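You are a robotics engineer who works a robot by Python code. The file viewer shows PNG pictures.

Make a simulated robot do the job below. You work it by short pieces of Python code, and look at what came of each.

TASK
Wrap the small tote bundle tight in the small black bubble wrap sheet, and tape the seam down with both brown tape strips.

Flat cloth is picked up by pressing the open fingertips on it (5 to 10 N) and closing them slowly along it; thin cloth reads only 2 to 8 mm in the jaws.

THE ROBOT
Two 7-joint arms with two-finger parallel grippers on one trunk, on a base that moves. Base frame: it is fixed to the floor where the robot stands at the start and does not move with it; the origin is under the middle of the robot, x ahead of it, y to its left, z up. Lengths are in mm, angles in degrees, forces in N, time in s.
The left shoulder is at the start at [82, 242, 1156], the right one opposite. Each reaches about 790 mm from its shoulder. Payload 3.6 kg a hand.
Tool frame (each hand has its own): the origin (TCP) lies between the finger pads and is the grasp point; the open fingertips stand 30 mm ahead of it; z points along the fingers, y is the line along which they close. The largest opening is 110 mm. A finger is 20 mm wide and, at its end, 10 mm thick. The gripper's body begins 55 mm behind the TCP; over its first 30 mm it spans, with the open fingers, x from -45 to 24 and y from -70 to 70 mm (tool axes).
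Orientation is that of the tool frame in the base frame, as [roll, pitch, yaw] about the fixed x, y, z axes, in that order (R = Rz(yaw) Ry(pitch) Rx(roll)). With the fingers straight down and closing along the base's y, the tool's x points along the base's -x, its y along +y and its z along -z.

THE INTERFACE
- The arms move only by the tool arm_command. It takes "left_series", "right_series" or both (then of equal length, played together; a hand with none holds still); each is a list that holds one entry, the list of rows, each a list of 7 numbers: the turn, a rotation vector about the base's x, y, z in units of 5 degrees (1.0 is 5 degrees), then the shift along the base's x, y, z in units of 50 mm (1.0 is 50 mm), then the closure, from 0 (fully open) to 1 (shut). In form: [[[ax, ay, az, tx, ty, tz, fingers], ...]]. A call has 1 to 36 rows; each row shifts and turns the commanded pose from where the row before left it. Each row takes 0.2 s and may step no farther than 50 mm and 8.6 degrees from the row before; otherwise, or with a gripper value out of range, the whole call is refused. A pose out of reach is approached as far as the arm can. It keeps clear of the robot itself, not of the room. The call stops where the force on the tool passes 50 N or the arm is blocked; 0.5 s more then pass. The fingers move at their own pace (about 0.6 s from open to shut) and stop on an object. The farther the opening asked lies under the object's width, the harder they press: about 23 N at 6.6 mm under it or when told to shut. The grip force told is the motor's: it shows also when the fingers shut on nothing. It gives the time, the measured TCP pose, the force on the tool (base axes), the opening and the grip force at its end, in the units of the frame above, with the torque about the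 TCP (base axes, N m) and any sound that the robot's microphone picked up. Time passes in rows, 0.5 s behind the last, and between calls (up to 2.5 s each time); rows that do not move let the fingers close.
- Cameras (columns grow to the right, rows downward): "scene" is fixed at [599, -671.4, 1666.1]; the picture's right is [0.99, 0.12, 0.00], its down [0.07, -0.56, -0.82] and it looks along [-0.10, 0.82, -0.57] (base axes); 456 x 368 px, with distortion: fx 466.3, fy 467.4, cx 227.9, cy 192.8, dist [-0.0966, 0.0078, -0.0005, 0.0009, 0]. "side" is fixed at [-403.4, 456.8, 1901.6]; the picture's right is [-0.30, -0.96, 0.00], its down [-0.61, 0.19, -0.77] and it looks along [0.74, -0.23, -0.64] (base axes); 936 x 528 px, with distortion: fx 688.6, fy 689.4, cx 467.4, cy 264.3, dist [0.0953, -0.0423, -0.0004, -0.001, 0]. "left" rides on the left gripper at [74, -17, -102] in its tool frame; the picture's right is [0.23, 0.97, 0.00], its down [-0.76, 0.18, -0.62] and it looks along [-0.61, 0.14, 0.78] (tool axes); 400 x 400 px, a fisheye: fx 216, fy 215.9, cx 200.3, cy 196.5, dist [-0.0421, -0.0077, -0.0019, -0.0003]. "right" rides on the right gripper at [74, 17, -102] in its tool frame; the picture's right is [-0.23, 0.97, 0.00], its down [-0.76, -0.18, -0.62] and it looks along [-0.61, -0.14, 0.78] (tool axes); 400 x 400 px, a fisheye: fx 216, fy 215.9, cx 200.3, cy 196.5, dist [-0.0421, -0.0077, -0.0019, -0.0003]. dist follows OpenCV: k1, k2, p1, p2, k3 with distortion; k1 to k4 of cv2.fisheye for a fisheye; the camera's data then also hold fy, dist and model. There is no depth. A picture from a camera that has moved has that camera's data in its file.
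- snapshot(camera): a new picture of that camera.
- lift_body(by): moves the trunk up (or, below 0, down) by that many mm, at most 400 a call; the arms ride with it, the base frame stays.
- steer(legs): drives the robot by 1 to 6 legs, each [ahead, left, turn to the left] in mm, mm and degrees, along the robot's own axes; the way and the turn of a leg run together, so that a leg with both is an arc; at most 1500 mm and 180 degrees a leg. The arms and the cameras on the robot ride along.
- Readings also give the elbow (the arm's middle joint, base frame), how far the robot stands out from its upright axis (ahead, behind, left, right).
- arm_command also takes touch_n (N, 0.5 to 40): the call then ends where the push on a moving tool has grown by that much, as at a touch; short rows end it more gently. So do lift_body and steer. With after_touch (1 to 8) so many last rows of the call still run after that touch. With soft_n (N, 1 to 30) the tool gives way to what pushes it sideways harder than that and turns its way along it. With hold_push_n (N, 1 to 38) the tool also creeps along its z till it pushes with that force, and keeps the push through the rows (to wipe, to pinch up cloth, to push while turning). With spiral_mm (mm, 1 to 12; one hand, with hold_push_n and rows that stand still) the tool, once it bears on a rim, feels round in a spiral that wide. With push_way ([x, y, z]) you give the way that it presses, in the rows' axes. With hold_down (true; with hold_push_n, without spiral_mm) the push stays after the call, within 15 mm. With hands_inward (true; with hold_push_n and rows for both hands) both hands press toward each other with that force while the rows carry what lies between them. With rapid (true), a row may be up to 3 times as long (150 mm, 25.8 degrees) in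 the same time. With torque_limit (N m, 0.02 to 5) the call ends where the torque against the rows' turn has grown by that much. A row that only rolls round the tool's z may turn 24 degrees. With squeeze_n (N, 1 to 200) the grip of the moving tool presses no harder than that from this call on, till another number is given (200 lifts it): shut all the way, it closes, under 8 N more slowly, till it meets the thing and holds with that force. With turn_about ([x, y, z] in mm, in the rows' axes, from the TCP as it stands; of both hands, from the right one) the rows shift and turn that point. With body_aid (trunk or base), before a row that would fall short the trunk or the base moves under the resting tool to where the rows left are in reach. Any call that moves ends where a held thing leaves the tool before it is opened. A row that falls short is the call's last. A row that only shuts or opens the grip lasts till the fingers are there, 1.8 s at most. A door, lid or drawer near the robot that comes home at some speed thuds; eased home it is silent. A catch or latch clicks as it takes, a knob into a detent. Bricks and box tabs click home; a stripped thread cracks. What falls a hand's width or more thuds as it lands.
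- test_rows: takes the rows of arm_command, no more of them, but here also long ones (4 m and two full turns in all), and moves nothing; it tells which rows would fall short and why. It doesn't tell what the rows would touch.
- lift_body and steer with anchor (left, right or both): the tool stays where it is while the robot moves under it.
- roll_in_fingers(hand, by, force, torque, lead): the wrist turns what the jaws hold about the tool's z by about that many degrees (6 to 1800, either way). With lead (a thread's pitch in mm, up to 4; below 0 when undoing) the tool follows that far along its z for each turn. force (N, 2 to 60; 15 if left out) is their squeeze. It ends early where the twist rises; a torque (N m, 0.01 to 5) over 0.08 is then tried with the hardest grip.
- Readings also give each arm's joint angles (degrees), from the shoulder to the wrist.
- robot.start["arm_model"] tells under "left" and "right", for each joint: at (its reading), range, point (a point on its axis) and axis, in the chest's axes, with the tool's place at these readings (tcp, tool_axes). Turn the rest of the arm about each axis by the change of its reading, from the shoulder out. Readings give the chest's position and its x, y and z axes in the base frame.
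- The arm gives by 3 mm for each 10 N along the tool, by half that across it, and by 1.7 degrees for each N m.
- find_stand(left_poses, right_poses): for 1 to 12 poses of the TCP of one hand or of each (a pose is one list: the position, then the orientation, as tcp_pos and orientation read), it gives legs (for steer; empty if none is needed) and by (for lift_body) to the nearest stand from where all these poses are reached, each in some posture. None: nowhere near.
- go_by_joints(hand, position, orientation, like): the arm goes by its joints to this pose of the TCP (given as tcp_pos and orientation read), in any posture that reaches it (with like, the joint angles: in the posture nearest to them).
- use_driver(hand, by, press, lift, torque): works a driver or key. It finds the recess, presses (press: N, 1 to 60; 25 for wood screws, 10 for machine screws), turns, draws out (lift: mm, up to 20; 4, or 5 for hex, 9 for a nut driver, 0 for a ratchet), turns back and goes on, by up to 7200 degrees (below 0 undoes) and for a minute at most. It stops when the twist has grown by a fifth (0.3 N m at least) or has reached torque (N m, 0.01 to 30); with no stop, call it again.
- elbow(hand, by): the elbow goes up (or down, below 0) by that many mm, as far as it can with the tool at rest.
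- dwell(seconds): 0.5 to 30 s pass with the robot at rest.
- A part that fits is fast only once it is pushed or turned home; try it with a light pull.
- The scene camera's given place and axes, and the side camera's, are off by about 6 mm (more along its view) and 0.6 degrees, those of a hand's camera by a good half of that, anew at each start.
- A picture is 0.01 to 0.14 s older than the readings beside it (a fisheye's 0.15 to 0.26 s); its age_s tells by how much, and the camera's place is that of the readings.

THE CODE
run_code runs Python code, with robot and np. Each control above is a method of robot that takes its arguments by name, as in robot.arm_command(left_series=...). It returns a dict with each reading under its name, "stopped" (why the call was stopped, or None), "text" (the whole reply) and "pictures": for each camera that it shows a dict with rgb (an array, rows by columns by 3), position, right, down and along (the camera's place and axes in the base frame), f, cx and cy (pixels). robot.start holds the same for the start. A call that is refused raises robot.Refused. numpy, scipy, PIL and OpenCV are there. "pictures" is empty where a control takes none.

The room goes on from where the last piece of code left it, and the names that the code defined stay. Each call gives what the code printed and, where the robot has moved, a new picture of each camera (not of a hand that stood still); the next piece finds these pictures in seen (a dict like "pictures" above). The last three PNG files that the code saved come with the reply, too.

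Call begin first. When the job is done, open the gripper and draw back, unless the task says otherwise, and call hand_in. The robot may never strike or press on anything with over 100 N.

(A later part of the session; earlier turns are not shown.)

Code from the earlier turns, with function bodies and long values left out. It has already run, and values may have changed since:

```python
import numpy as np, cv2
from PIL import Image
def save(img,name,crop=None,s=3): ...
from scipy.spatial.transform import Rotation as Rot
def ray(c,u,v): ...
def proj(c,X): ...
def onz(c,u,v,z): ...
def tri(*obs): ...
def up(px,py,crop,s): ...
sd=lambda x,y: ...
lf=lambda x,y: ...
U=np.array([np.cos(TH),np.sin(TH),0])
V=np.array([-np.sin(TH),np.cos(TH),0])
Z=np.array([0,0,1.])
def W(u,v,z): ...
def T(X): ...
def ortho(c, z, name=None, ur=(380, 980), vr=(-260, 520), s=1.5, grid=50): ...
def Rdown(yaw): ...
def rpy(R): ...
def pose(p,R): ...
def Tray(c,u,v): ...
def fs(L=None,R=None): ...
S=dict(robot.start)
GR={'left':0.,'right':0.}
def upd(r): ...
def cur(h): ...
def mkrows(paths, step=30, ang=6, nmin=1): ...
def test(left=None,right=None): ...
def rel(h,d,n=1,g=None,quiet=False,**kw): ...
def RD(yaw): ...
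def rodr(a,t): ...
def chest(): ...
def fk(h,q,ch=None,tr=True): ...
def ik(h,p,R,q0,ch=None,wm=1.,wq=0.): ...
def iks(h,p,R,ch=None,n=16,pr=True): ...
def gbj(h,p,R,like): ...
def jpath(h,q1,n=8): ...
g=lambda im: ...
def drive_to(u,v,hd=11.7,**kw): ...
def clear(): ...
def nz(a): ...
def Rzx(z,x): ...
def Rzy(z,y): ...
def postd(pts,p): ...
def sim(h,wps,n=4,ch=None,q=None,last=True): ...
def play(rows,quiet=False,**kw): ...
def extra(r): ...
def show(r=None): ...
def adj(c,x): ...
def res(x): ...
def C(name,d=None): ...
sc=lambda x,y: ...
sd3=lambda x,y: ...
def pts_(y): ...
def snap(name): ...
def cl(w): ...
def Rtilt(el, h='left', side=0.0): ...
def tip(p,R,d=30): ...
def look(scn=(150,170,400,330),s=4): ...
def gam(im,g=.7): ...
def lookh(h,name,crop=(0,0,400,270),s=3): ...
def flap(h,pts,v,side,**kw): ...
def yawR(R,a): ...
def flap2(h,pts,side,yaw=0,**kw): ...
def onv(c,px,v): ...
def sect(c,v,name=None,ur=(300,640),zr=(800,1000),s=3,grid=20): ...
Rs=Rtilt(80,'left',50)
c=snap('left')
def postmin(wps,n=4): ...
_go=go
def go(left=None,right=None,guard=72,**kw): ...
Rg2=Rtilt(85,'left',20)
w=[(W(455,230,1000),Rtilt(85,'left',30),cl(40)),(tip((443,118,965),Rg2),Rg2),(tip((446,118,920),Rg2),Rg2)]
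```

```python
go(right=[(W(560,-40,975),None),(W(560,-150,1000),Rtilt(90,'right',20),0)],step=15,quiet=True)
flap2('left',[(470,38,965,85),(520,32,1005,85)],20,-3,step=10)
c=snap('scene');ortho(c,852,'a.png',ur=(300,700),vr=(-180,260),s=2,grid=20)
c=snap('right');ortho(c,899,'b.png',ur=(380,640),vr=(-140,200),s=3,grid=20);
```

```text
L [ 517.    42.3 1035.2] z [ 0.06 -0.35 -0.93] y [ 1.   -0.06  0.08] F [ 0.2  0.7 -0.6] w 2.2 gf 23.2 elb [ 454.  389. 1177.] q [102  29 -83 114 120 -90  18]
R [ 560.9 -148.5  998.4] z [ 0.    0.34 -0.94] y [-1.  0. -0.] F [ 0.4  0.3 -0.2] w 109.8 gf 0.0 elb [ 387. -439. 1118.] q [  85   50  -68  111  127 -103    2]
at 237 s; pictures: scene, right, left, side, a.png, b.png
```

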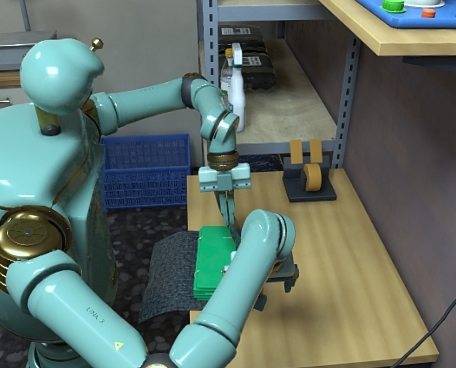

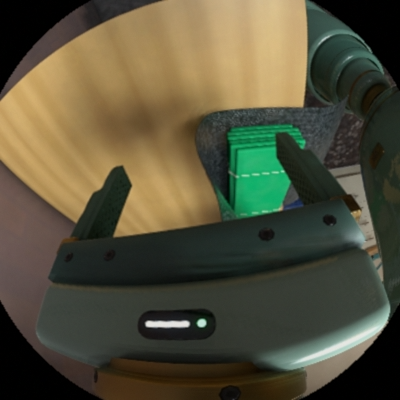

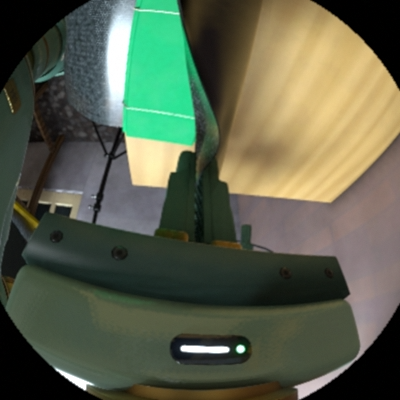

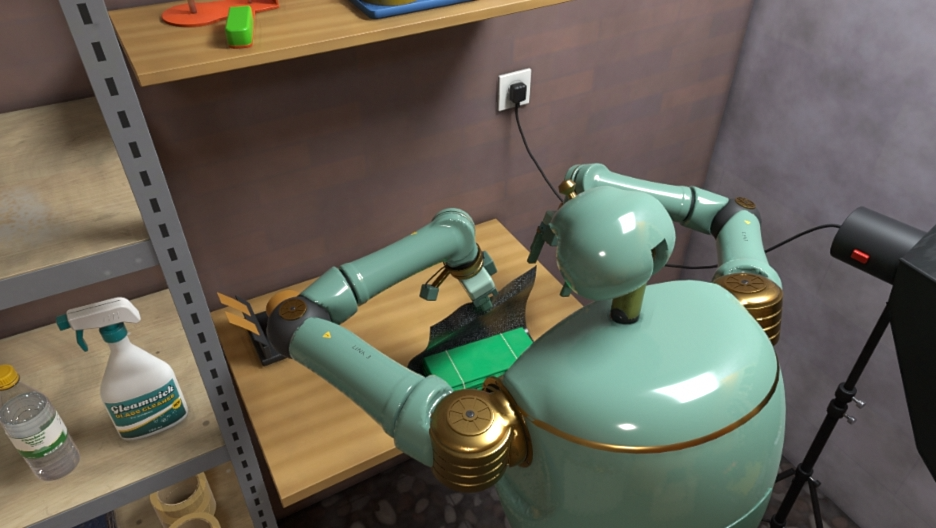

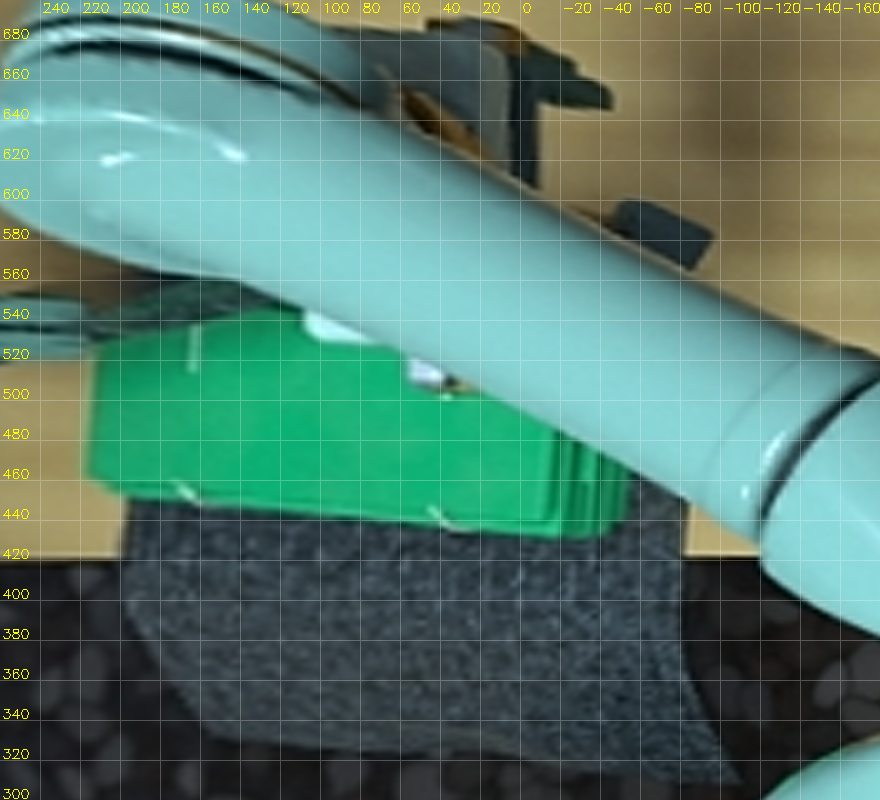

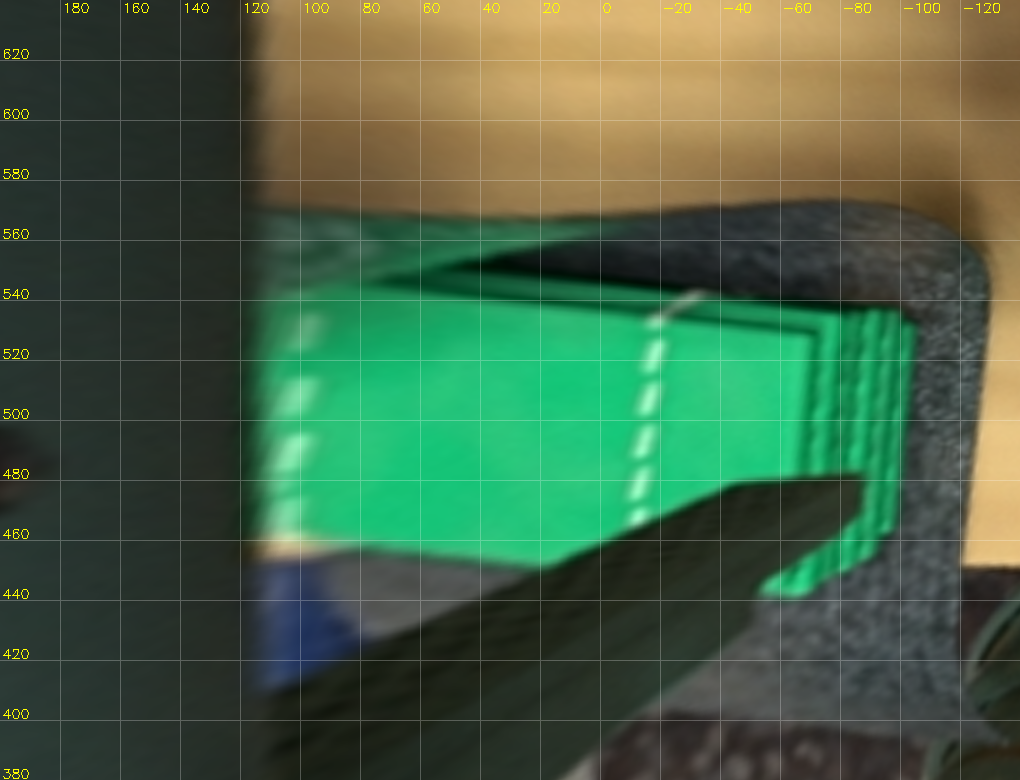

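```python
FR=dict(o=np.array([499.,51.]),yaw=-6.)
def L2(a,b,z):
    t=np.radians(FR['yaw']);return (FR['o'][0]+a*np.cos(t)-b*np.sin(t),FR['o'][1]+a*np.sin(t)+b*np.cos(t),z)
def toL(p):
    t=np.radians(FR['yaw']);d=T(p)[:2]-FR['o'];return np.array([d[0]*np.cos(t)+d[1]*np.sin(t),-d[0]*np.sin(t)+d[1]*np.cos(t),p[2]]).round(1)
def wpL(h,a,b,z,el,side,g=None):
    R=yawR(Rtilt(el,h,side),FR['yaw']);return (tip(L2(a,b,z),R),R,g)
def tipL(h):
    p,R=cur(h);return toL(p+30*R[:,2])
go(right=(W(650,-130,950),Rtilt(90,'right',35)),quiet=True)
print(tipL('left'))
w=[wpL('left',a,-6,z,el,20) for a,z,el in[(90,1000,75),(150,962,65),(184,910,58),(198,872,55)]]
go(left=w,step=12);print(tipL('left'))
look((170,200,420,360));lookh('right','b.png');lookh('left','c.png');
```

```text
[  21.4  -17.1 1007.2]
L [682.3  35.6 893. ] z [ 0.5  -0.39 -0.77] y [ 0.81 -0.09  0.57] F [ 0.3 -0.3 -0.2] w 2.2 gf 22.9 elb [ 447.  364. 1060.] q [ 78  23 -83  91  66 -64 -12]
R [ 649.4 -131.8  951. ] z [ 0.    0.57 -0.82] y [-1.  0. -0.] F [ 0.7 -1.  -0.2] w 109.8 gf 0.0 elb [ 407. -399. 1067.] q [ 74  40 -61  85 124 -93 -24]
[200.   -6.2 869.8]
at 243 s; pictures: scene, right, left, side, a.png, b.png, c.png
```

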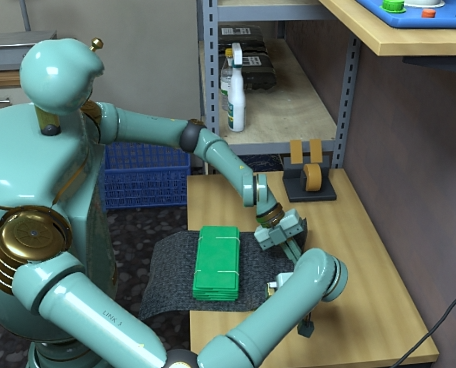

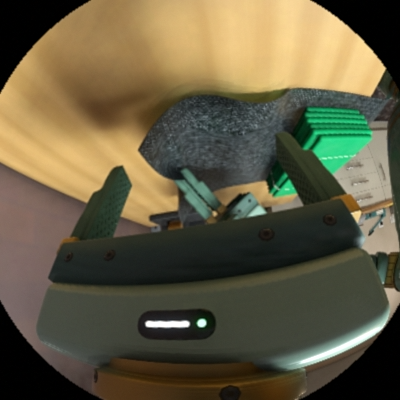

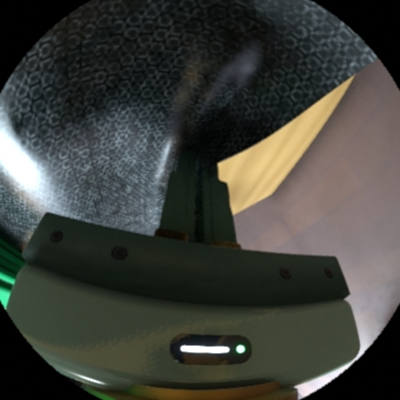

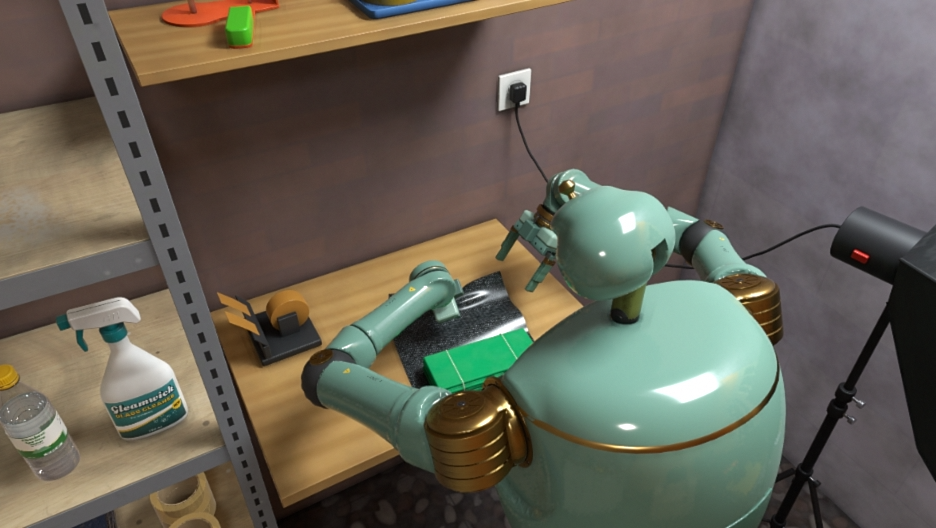

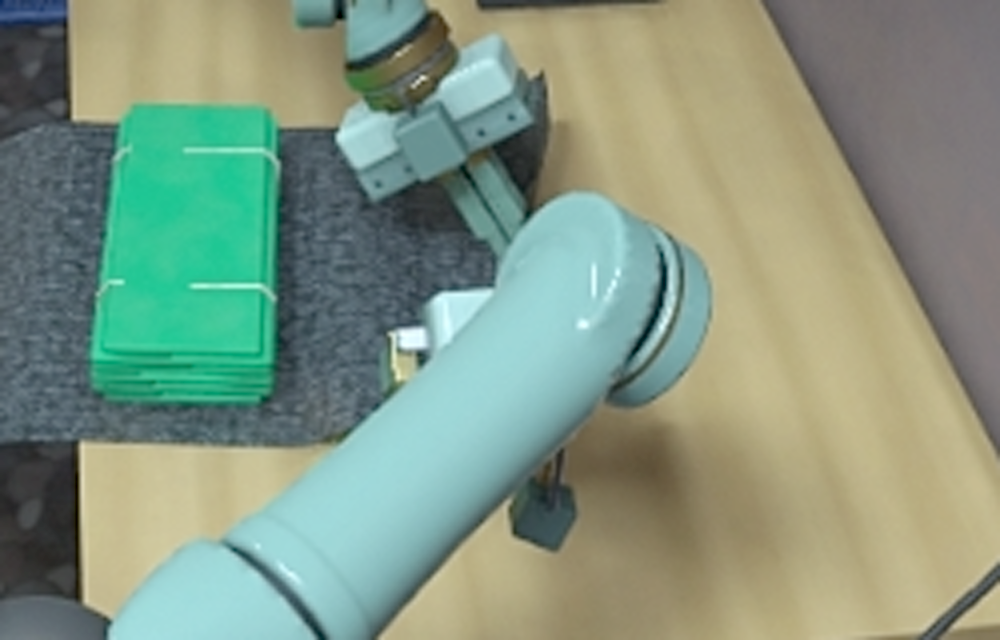

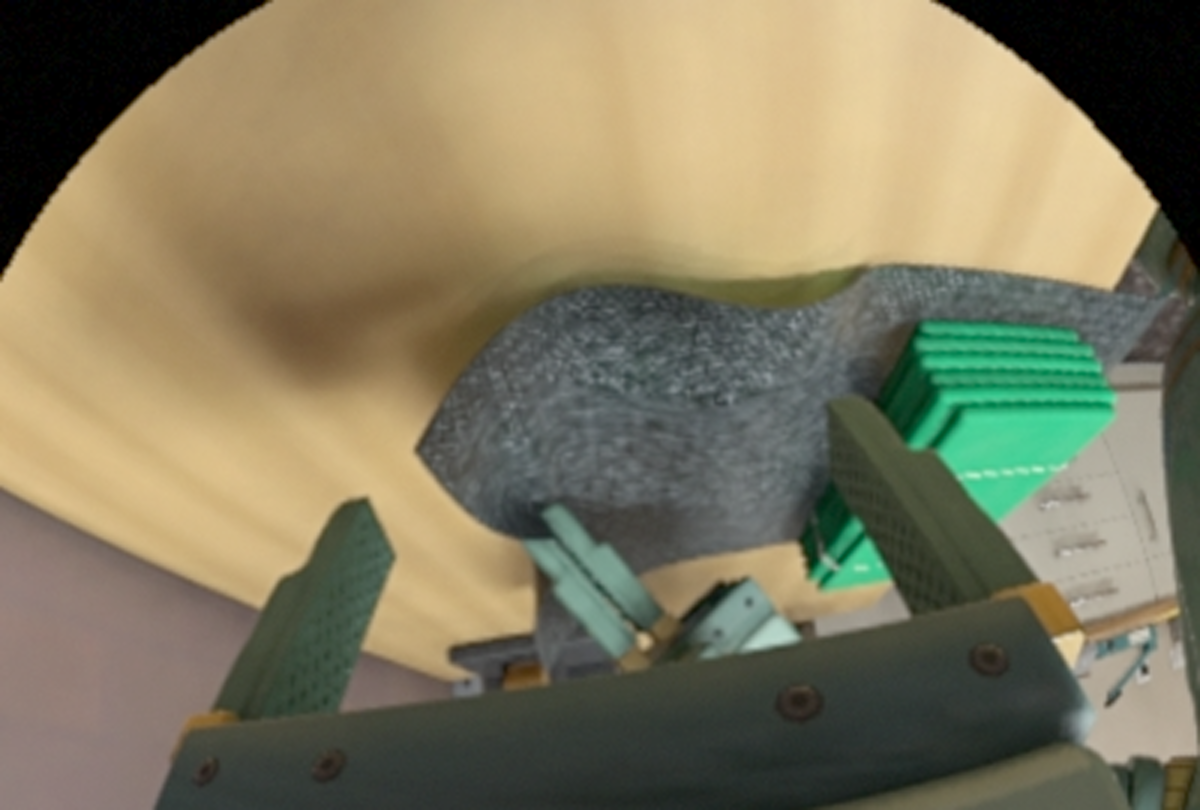

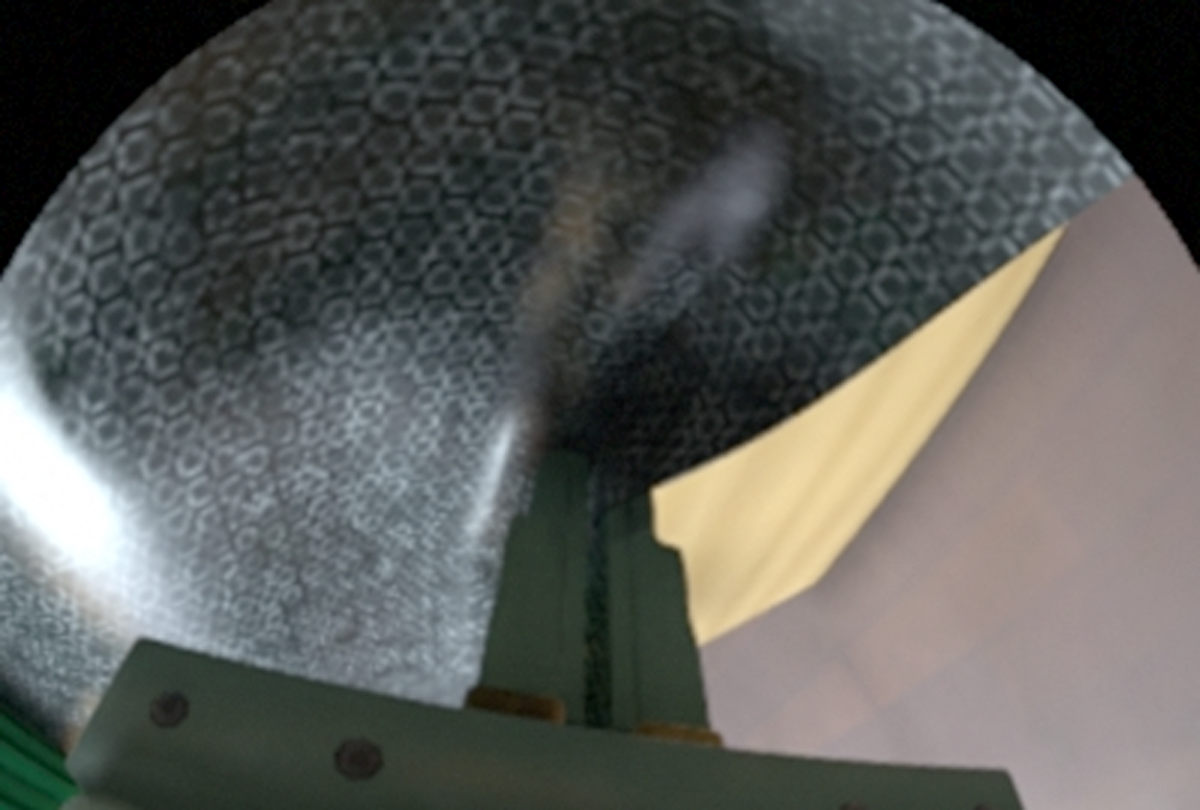

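```python
go(left=wpL('left',205,-4,868,52,20),step=5,quiet=True)
r=rel('left',(0,0,-10),n=5,touch_n=3,quiet=True);print(tipL('left'))
w=[wpL('right',250,-110,940,90,30,1.),wpL('right',250,-48,915,90,30),wpL('right',244,-48,880,90,30),wpL('right',222,-48,882,90,30),wpL('right',203,-48,872,90,30),wpL('right',203,-48,860,90,30)]
sim('right',w);test(right=w)
lookh('right','b.png');
```

```text
>> stopped in row 5 (left hand): the force on the tool changed by as much as was asked; the commanded pose now lies on the row's line, as far along as the tool got
[204.3  -4.4 860.9]
r [735. -99. 966.] err 0.0 margin 41 post 637 elb [ 460. -301. 1083.] wrist [ 725. -194. 1130.] [  81   20  -54   56  115 -103  -23]
r [741. -38. 941.] err 0.0 margin 33 post 582 elb [ 468. -249. 1075.] wrist [ 731. -132. 1106.] [ 80  10 -53  48 108 -99 -25]
r [735. -37. 906.] err 0.0 margin 33 post 579 elb [ 461. -250. 1056.] wrist [ 725. -132. 1070.] [ 76  10 -53  49 105 -95 -27]
r [713. -35. 908.] err 0.0 margin 34 post 570 elb [ 454. -273. 1044.] wrist [ 703. -129. 1072.] [ 74  15 -55  60 105 -95 -21]
r [694. -33. 898.] err 0.0 margin 38 post 562 elb [ 445. -288. 1034.] wrist [ 684. -127. 1062.] [ 71  18 -57  67 105 -93 -18]
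r [694. -33. 886.] err 0.0 margin 40 post 562 elb [ 444. -286. 1029.] wrist [ 684. -127. 1050.] [ 70  17 -57  66 104 -92 -20]
every row is in reach
at 246 s; pictures: scene, left, side, b.png
```

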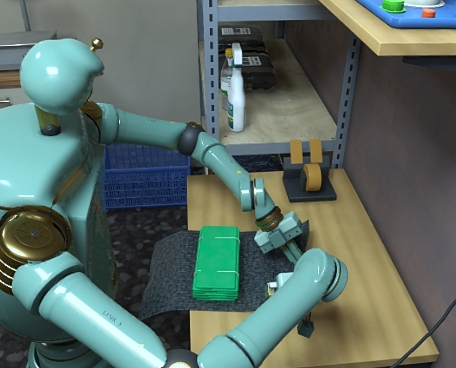

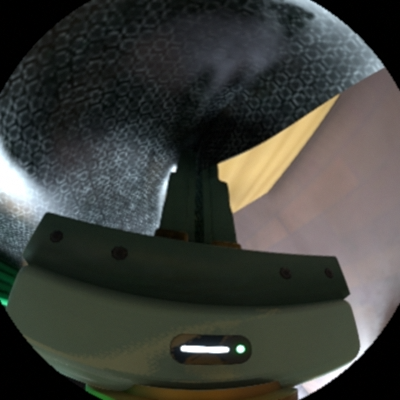

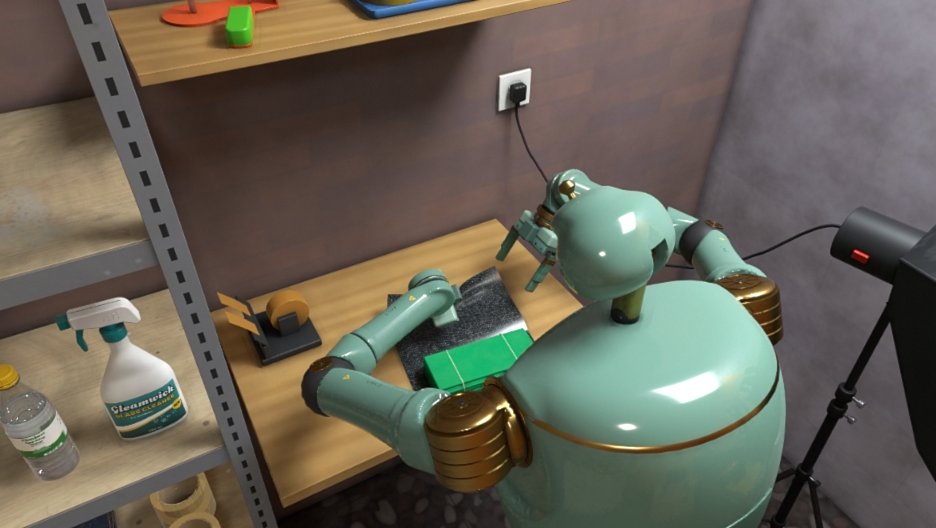

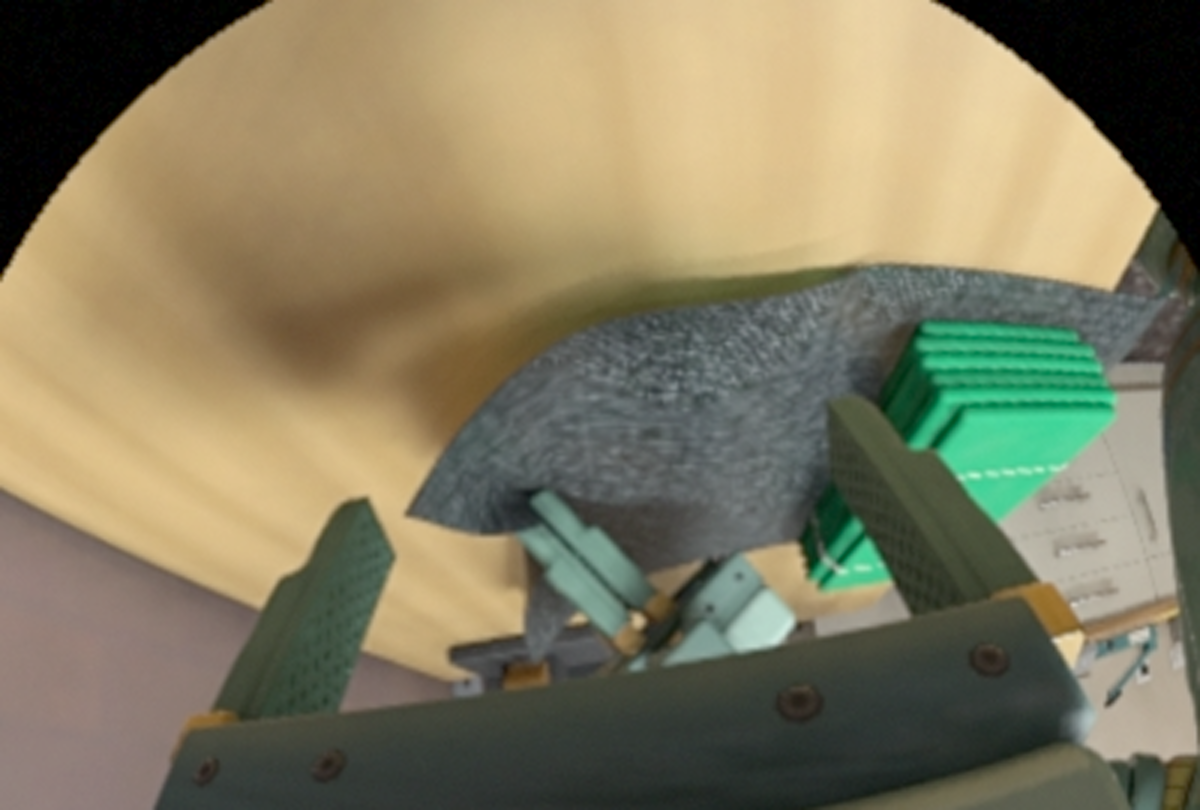

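```python
w=[wpL('right',235,-185,945,90,30,1.),wpL('right',256,-150,935,90,30),wpL('right',256,-48,915,90,30),wpL('right',250,-48,878,90,30)]
go(right=w,step=12);print(tipL('right'))
lookh('right','b.png')
go(right=wpL('right',224,-48,880,90,30),step=5,quiet=True)
lookh('right','c.png');
```

```text
L [685.4  37.8 882.9] z [ 0.54 -0.41 -0.74] y [ 0.78 -0.08  0.62] F [ 0.1 -0.2  2.4] w 2.2 gf 22.9 elb [ 443.  369. 1047.] q [ 75  24 -82  91  60 -60 -12]
R [740.5 -37.5 904.5] z [ 0.05  0.5  -0.87] y [-0.99  0.1  -0.  ] F [-0.3  0.5  0.2] w 0.2 gf 17.9 elb [ 467. -252. 1070.] q [ 80  11 -63  46 112 -89 -31]
[249.5 -47.9 878.5]
at 252 s; pictures: scene, right, side, b.png, c.png
```

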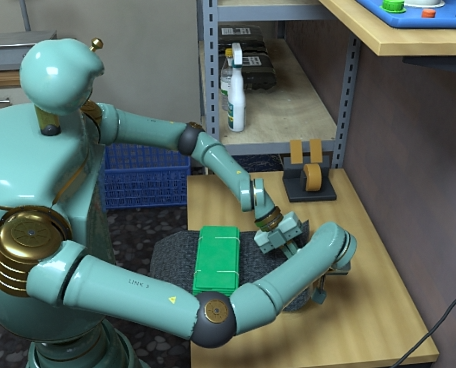

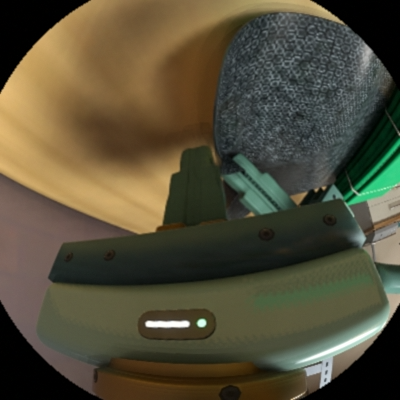

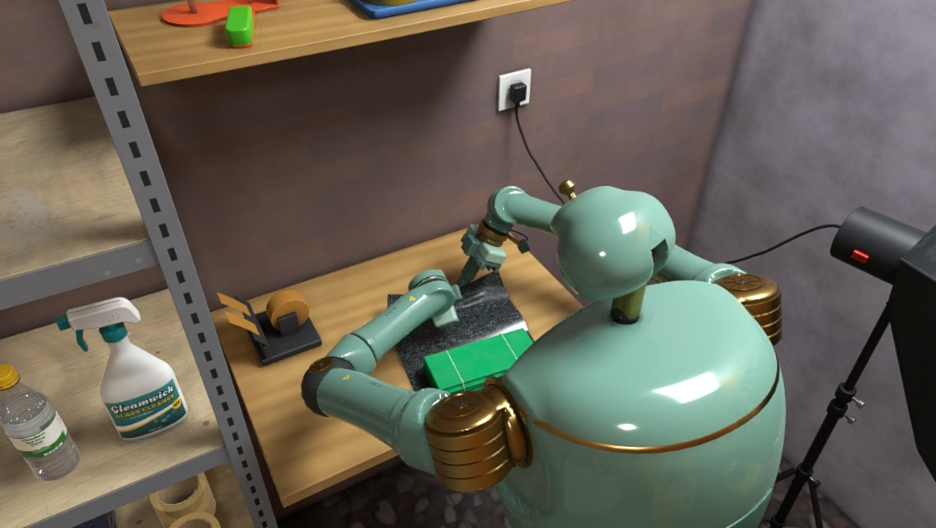

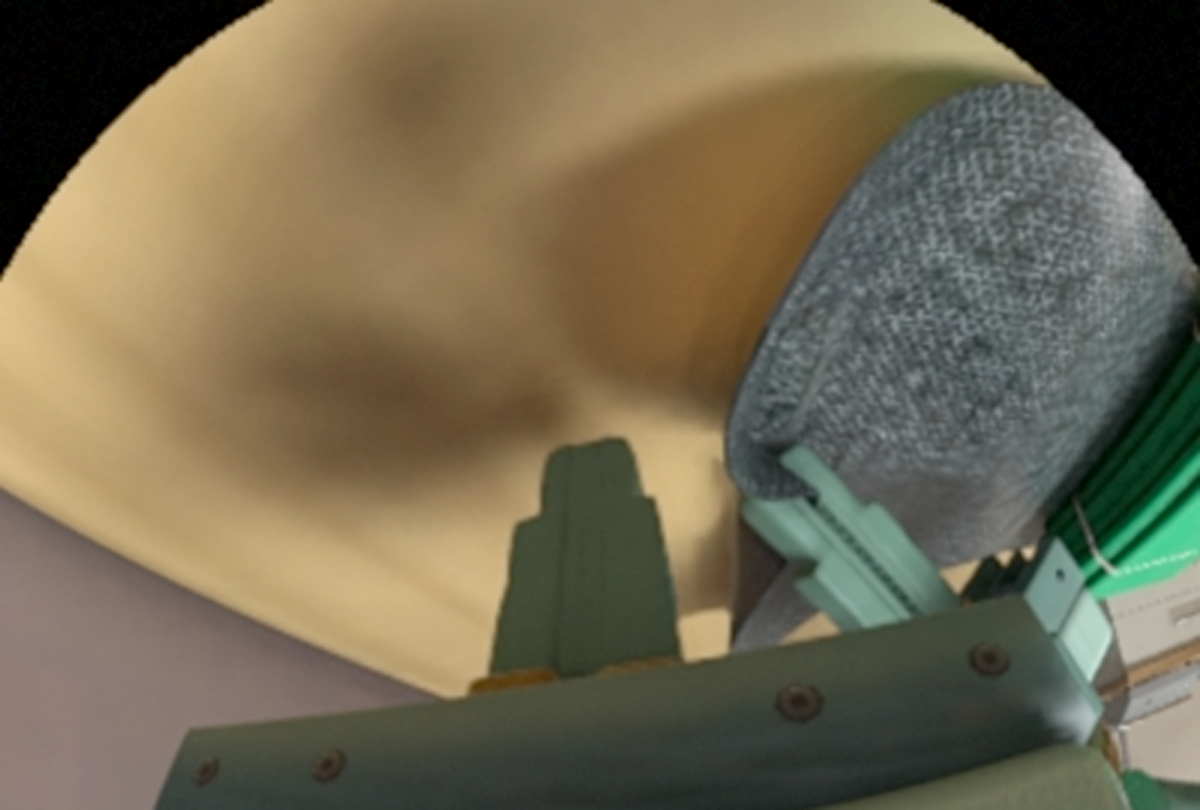

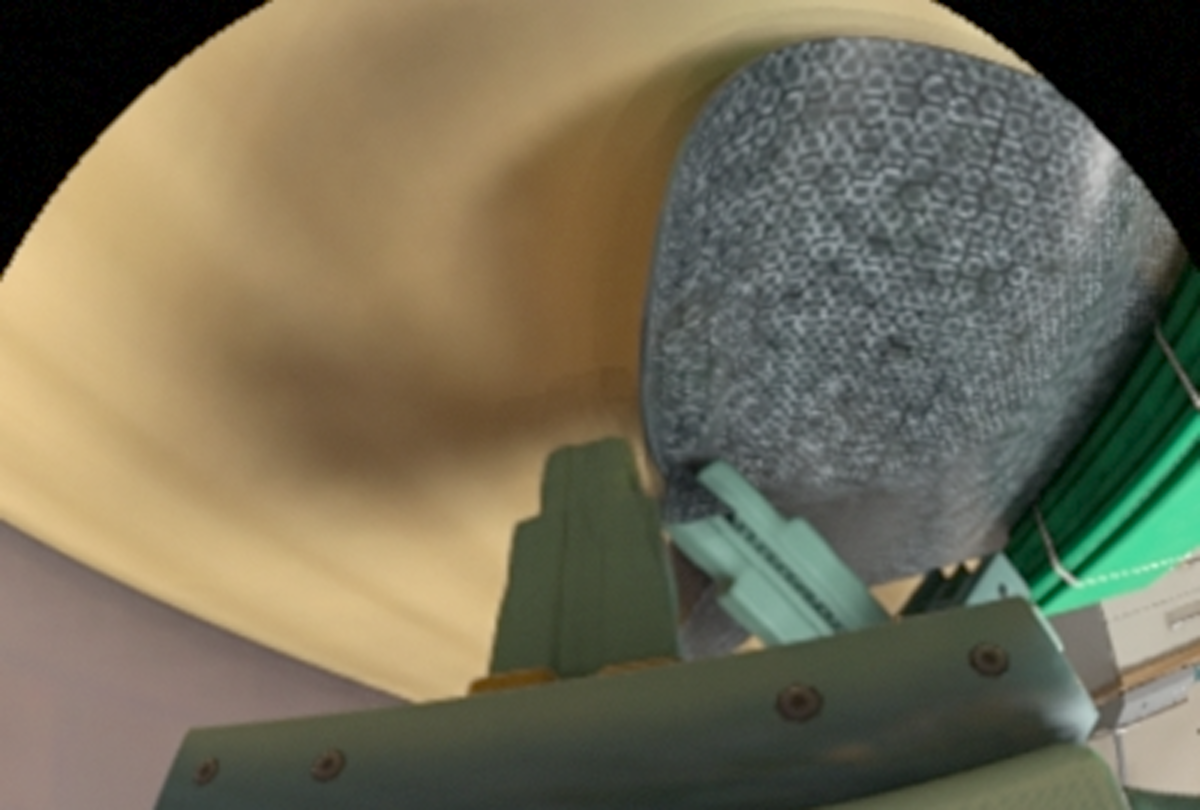

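```python
go(right=[wpL('right',212,-48,879,90,30),wpL('right',204,-48,872,90,30)],step=4,quiet=True)
lookh('right','a.png')
r=rel('right',(0,0,-16),n=8,touch_n=8);print(tipL('right'))
lookh('right','b.png');lookh('left','c.png');
```

```text
L [685.2  37.8 883. ] z [ 0.54 -0.41 -0.74] y [ 0.78 -0.08  0.62] F [0.6 0.1 1.5] w 2.2 gf 23.3 elb [ 440.  368. 1043.] q [ 75  24 -82  91  60 -60 -12]
R [694.6 -33.5 883.8] z [ 0.05  0.5  -0.86] y [-0.99  0.1   0.  ] F [-1.1  0.1  3.1] w 0.2 gf 18.2 elb [ 448. -296. 1047.] q [ 75  20 -67  66 109 -84 -22]
[203.3 -48.4 857.9]
at 256 s; pictures: scene, right, side, a.png, b.png, c.png
```

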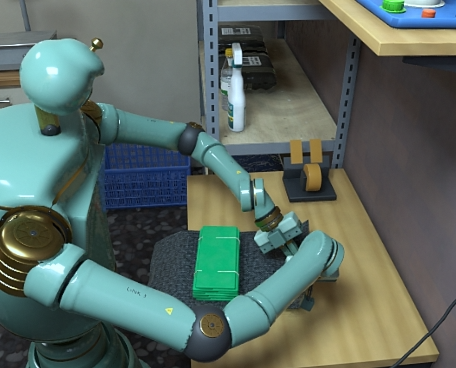

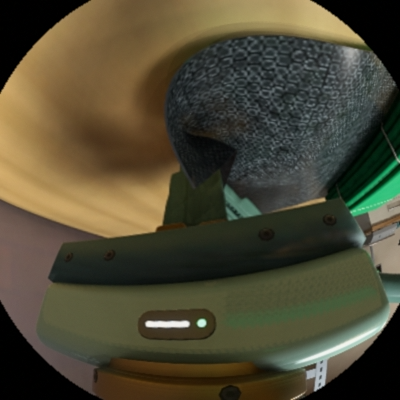

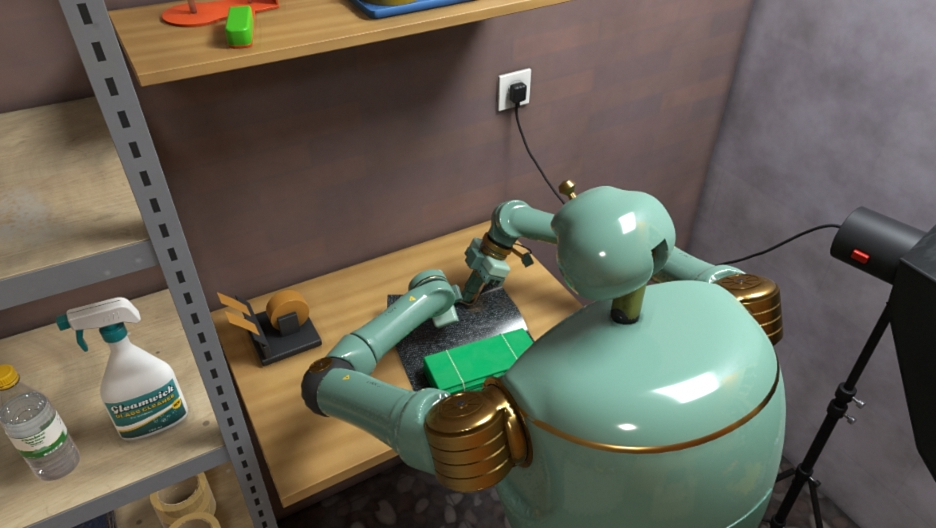

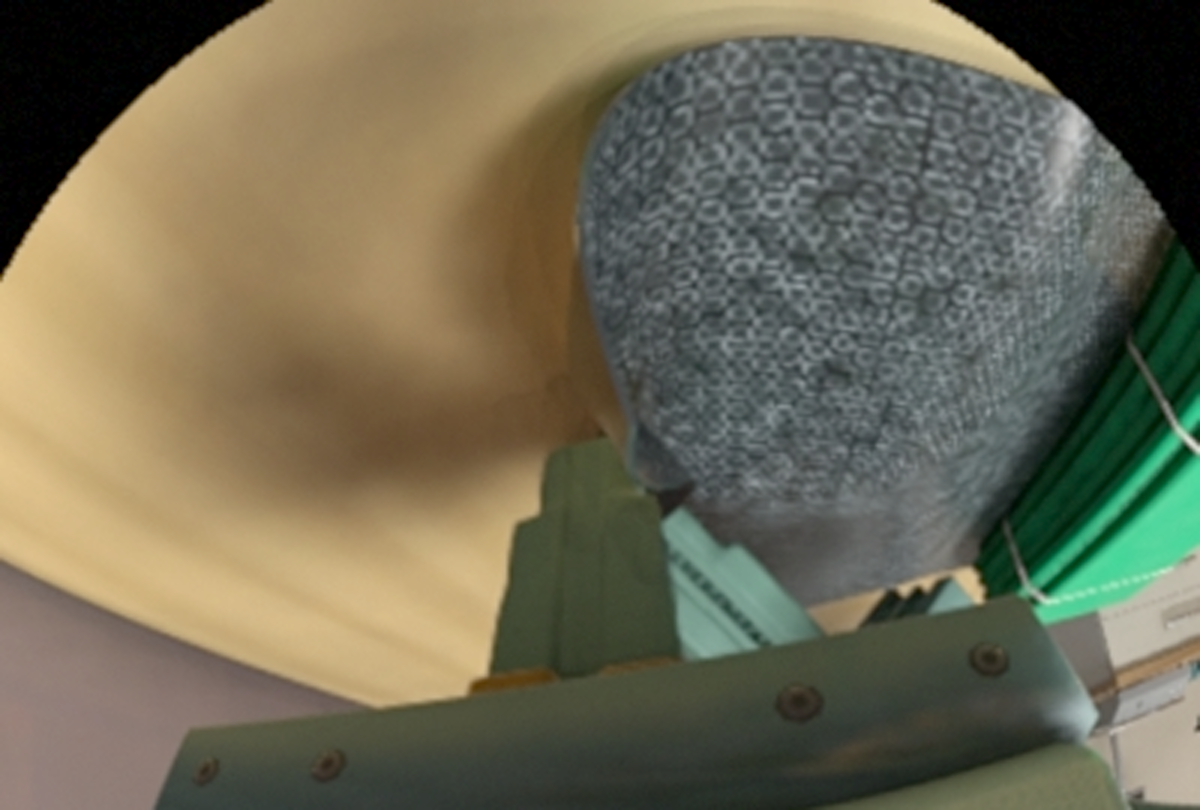

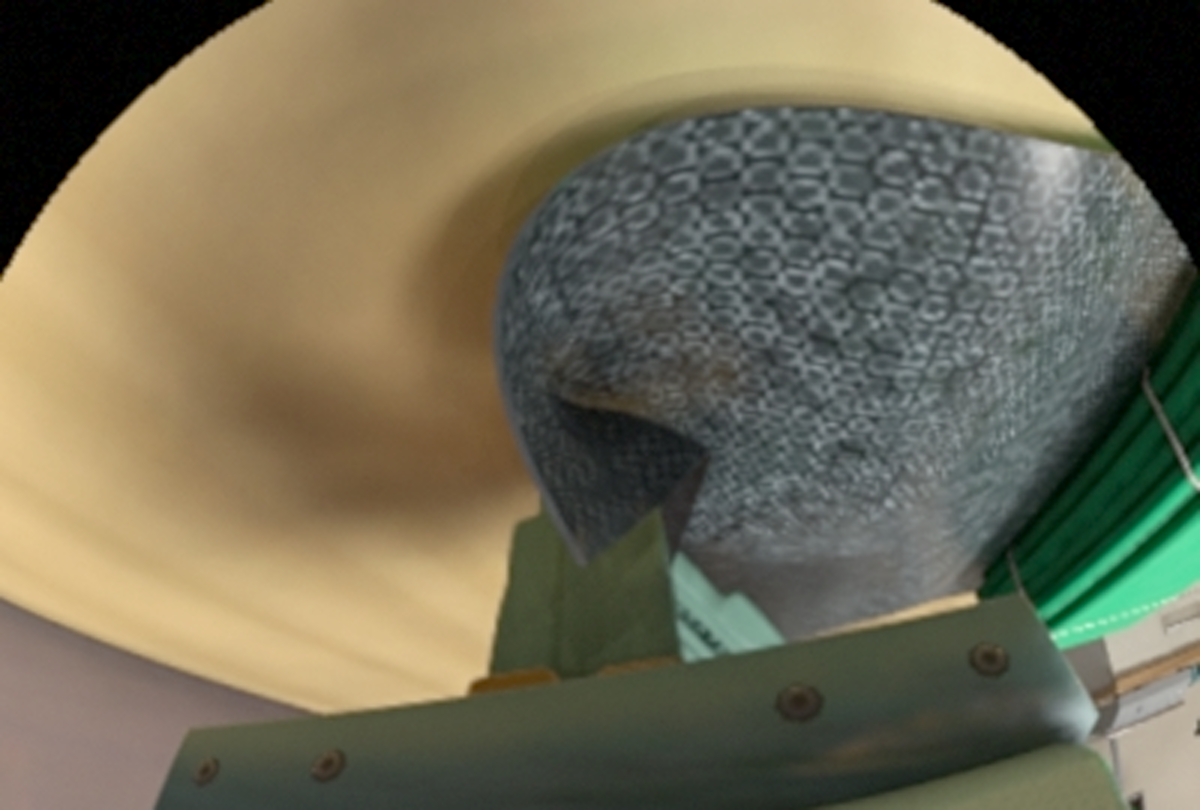

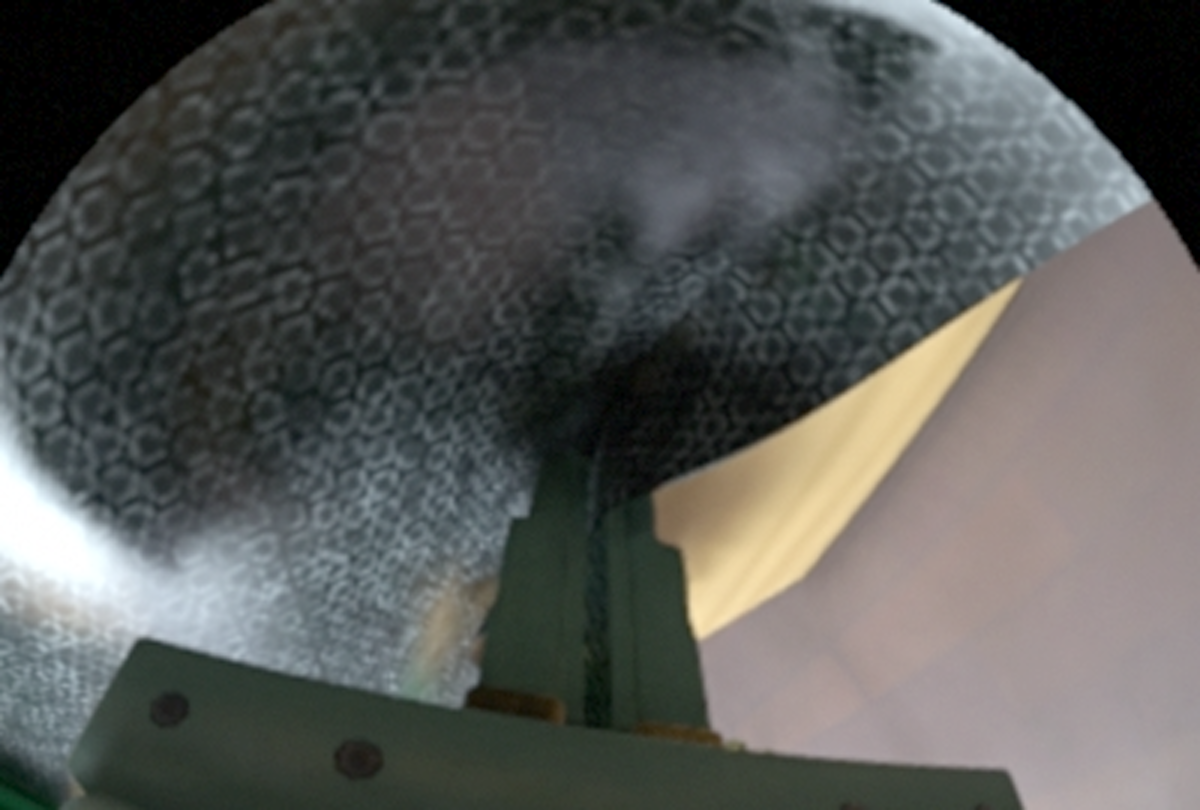

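```python
def crease(h,b,af,side=30,zpush=879,back=34,F=8,pic=None,hold=1.5):
    go(**{h:[wpL(h,af+back,b,zpush,90,side),wpL(h,af+8,b,zpush,90,side),wpL(h,af,b,871,90,side),wpL(h,af,b,864,90,side)]},step=6,quiet=True)
    r=rel(h,(0,0,-11),n=7,touch_n=F,quiet=True)
    r=upd(robot.dwell(seconds=hold));print('pressed',tipL(h),r[h+'_mean force'])
    if pic: lookh(h,pic)
def unpress(h,b,af,side=30,back=34):
    go(**{h:[wpL(h,af+3,b,866,90,side),wpL(h,af+16,b,874,90,side),wpL(h,af+back,b,879,90,side)]},step=8,quiet=True)
r=rel('right',(0,0,-3),n=3,touch_n=5,quiet=True);r=upd(robot.dwell(seconds=1.5));print(tipL('right'),r['right_mean force'])
unpress('right',-48,204);lookh('right','a.png')
crease('right',-86,204,pic='b.png')
unpress('right',-86,204);lookh('right','c.png');
```

```text
>> stopped in row 3 (right hand): the force on the tool changed by as much as was asked; the commanded pose now lies on the row's line, as far along as the tool got
[202.9 -49.8 858. ] [0.03, 0.5, 1.76]
>> stopped in row 7 (right hand): the force on the tool changed by as much as was asked; the commanded pose now lies on the row's line, as far along as the tool got
pressed [204.1 -86.1 858.8] [-0.12, 0.1, 1.97]
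at 270 s; pictures: scene, right, side, a.png, b.png, c.png
```

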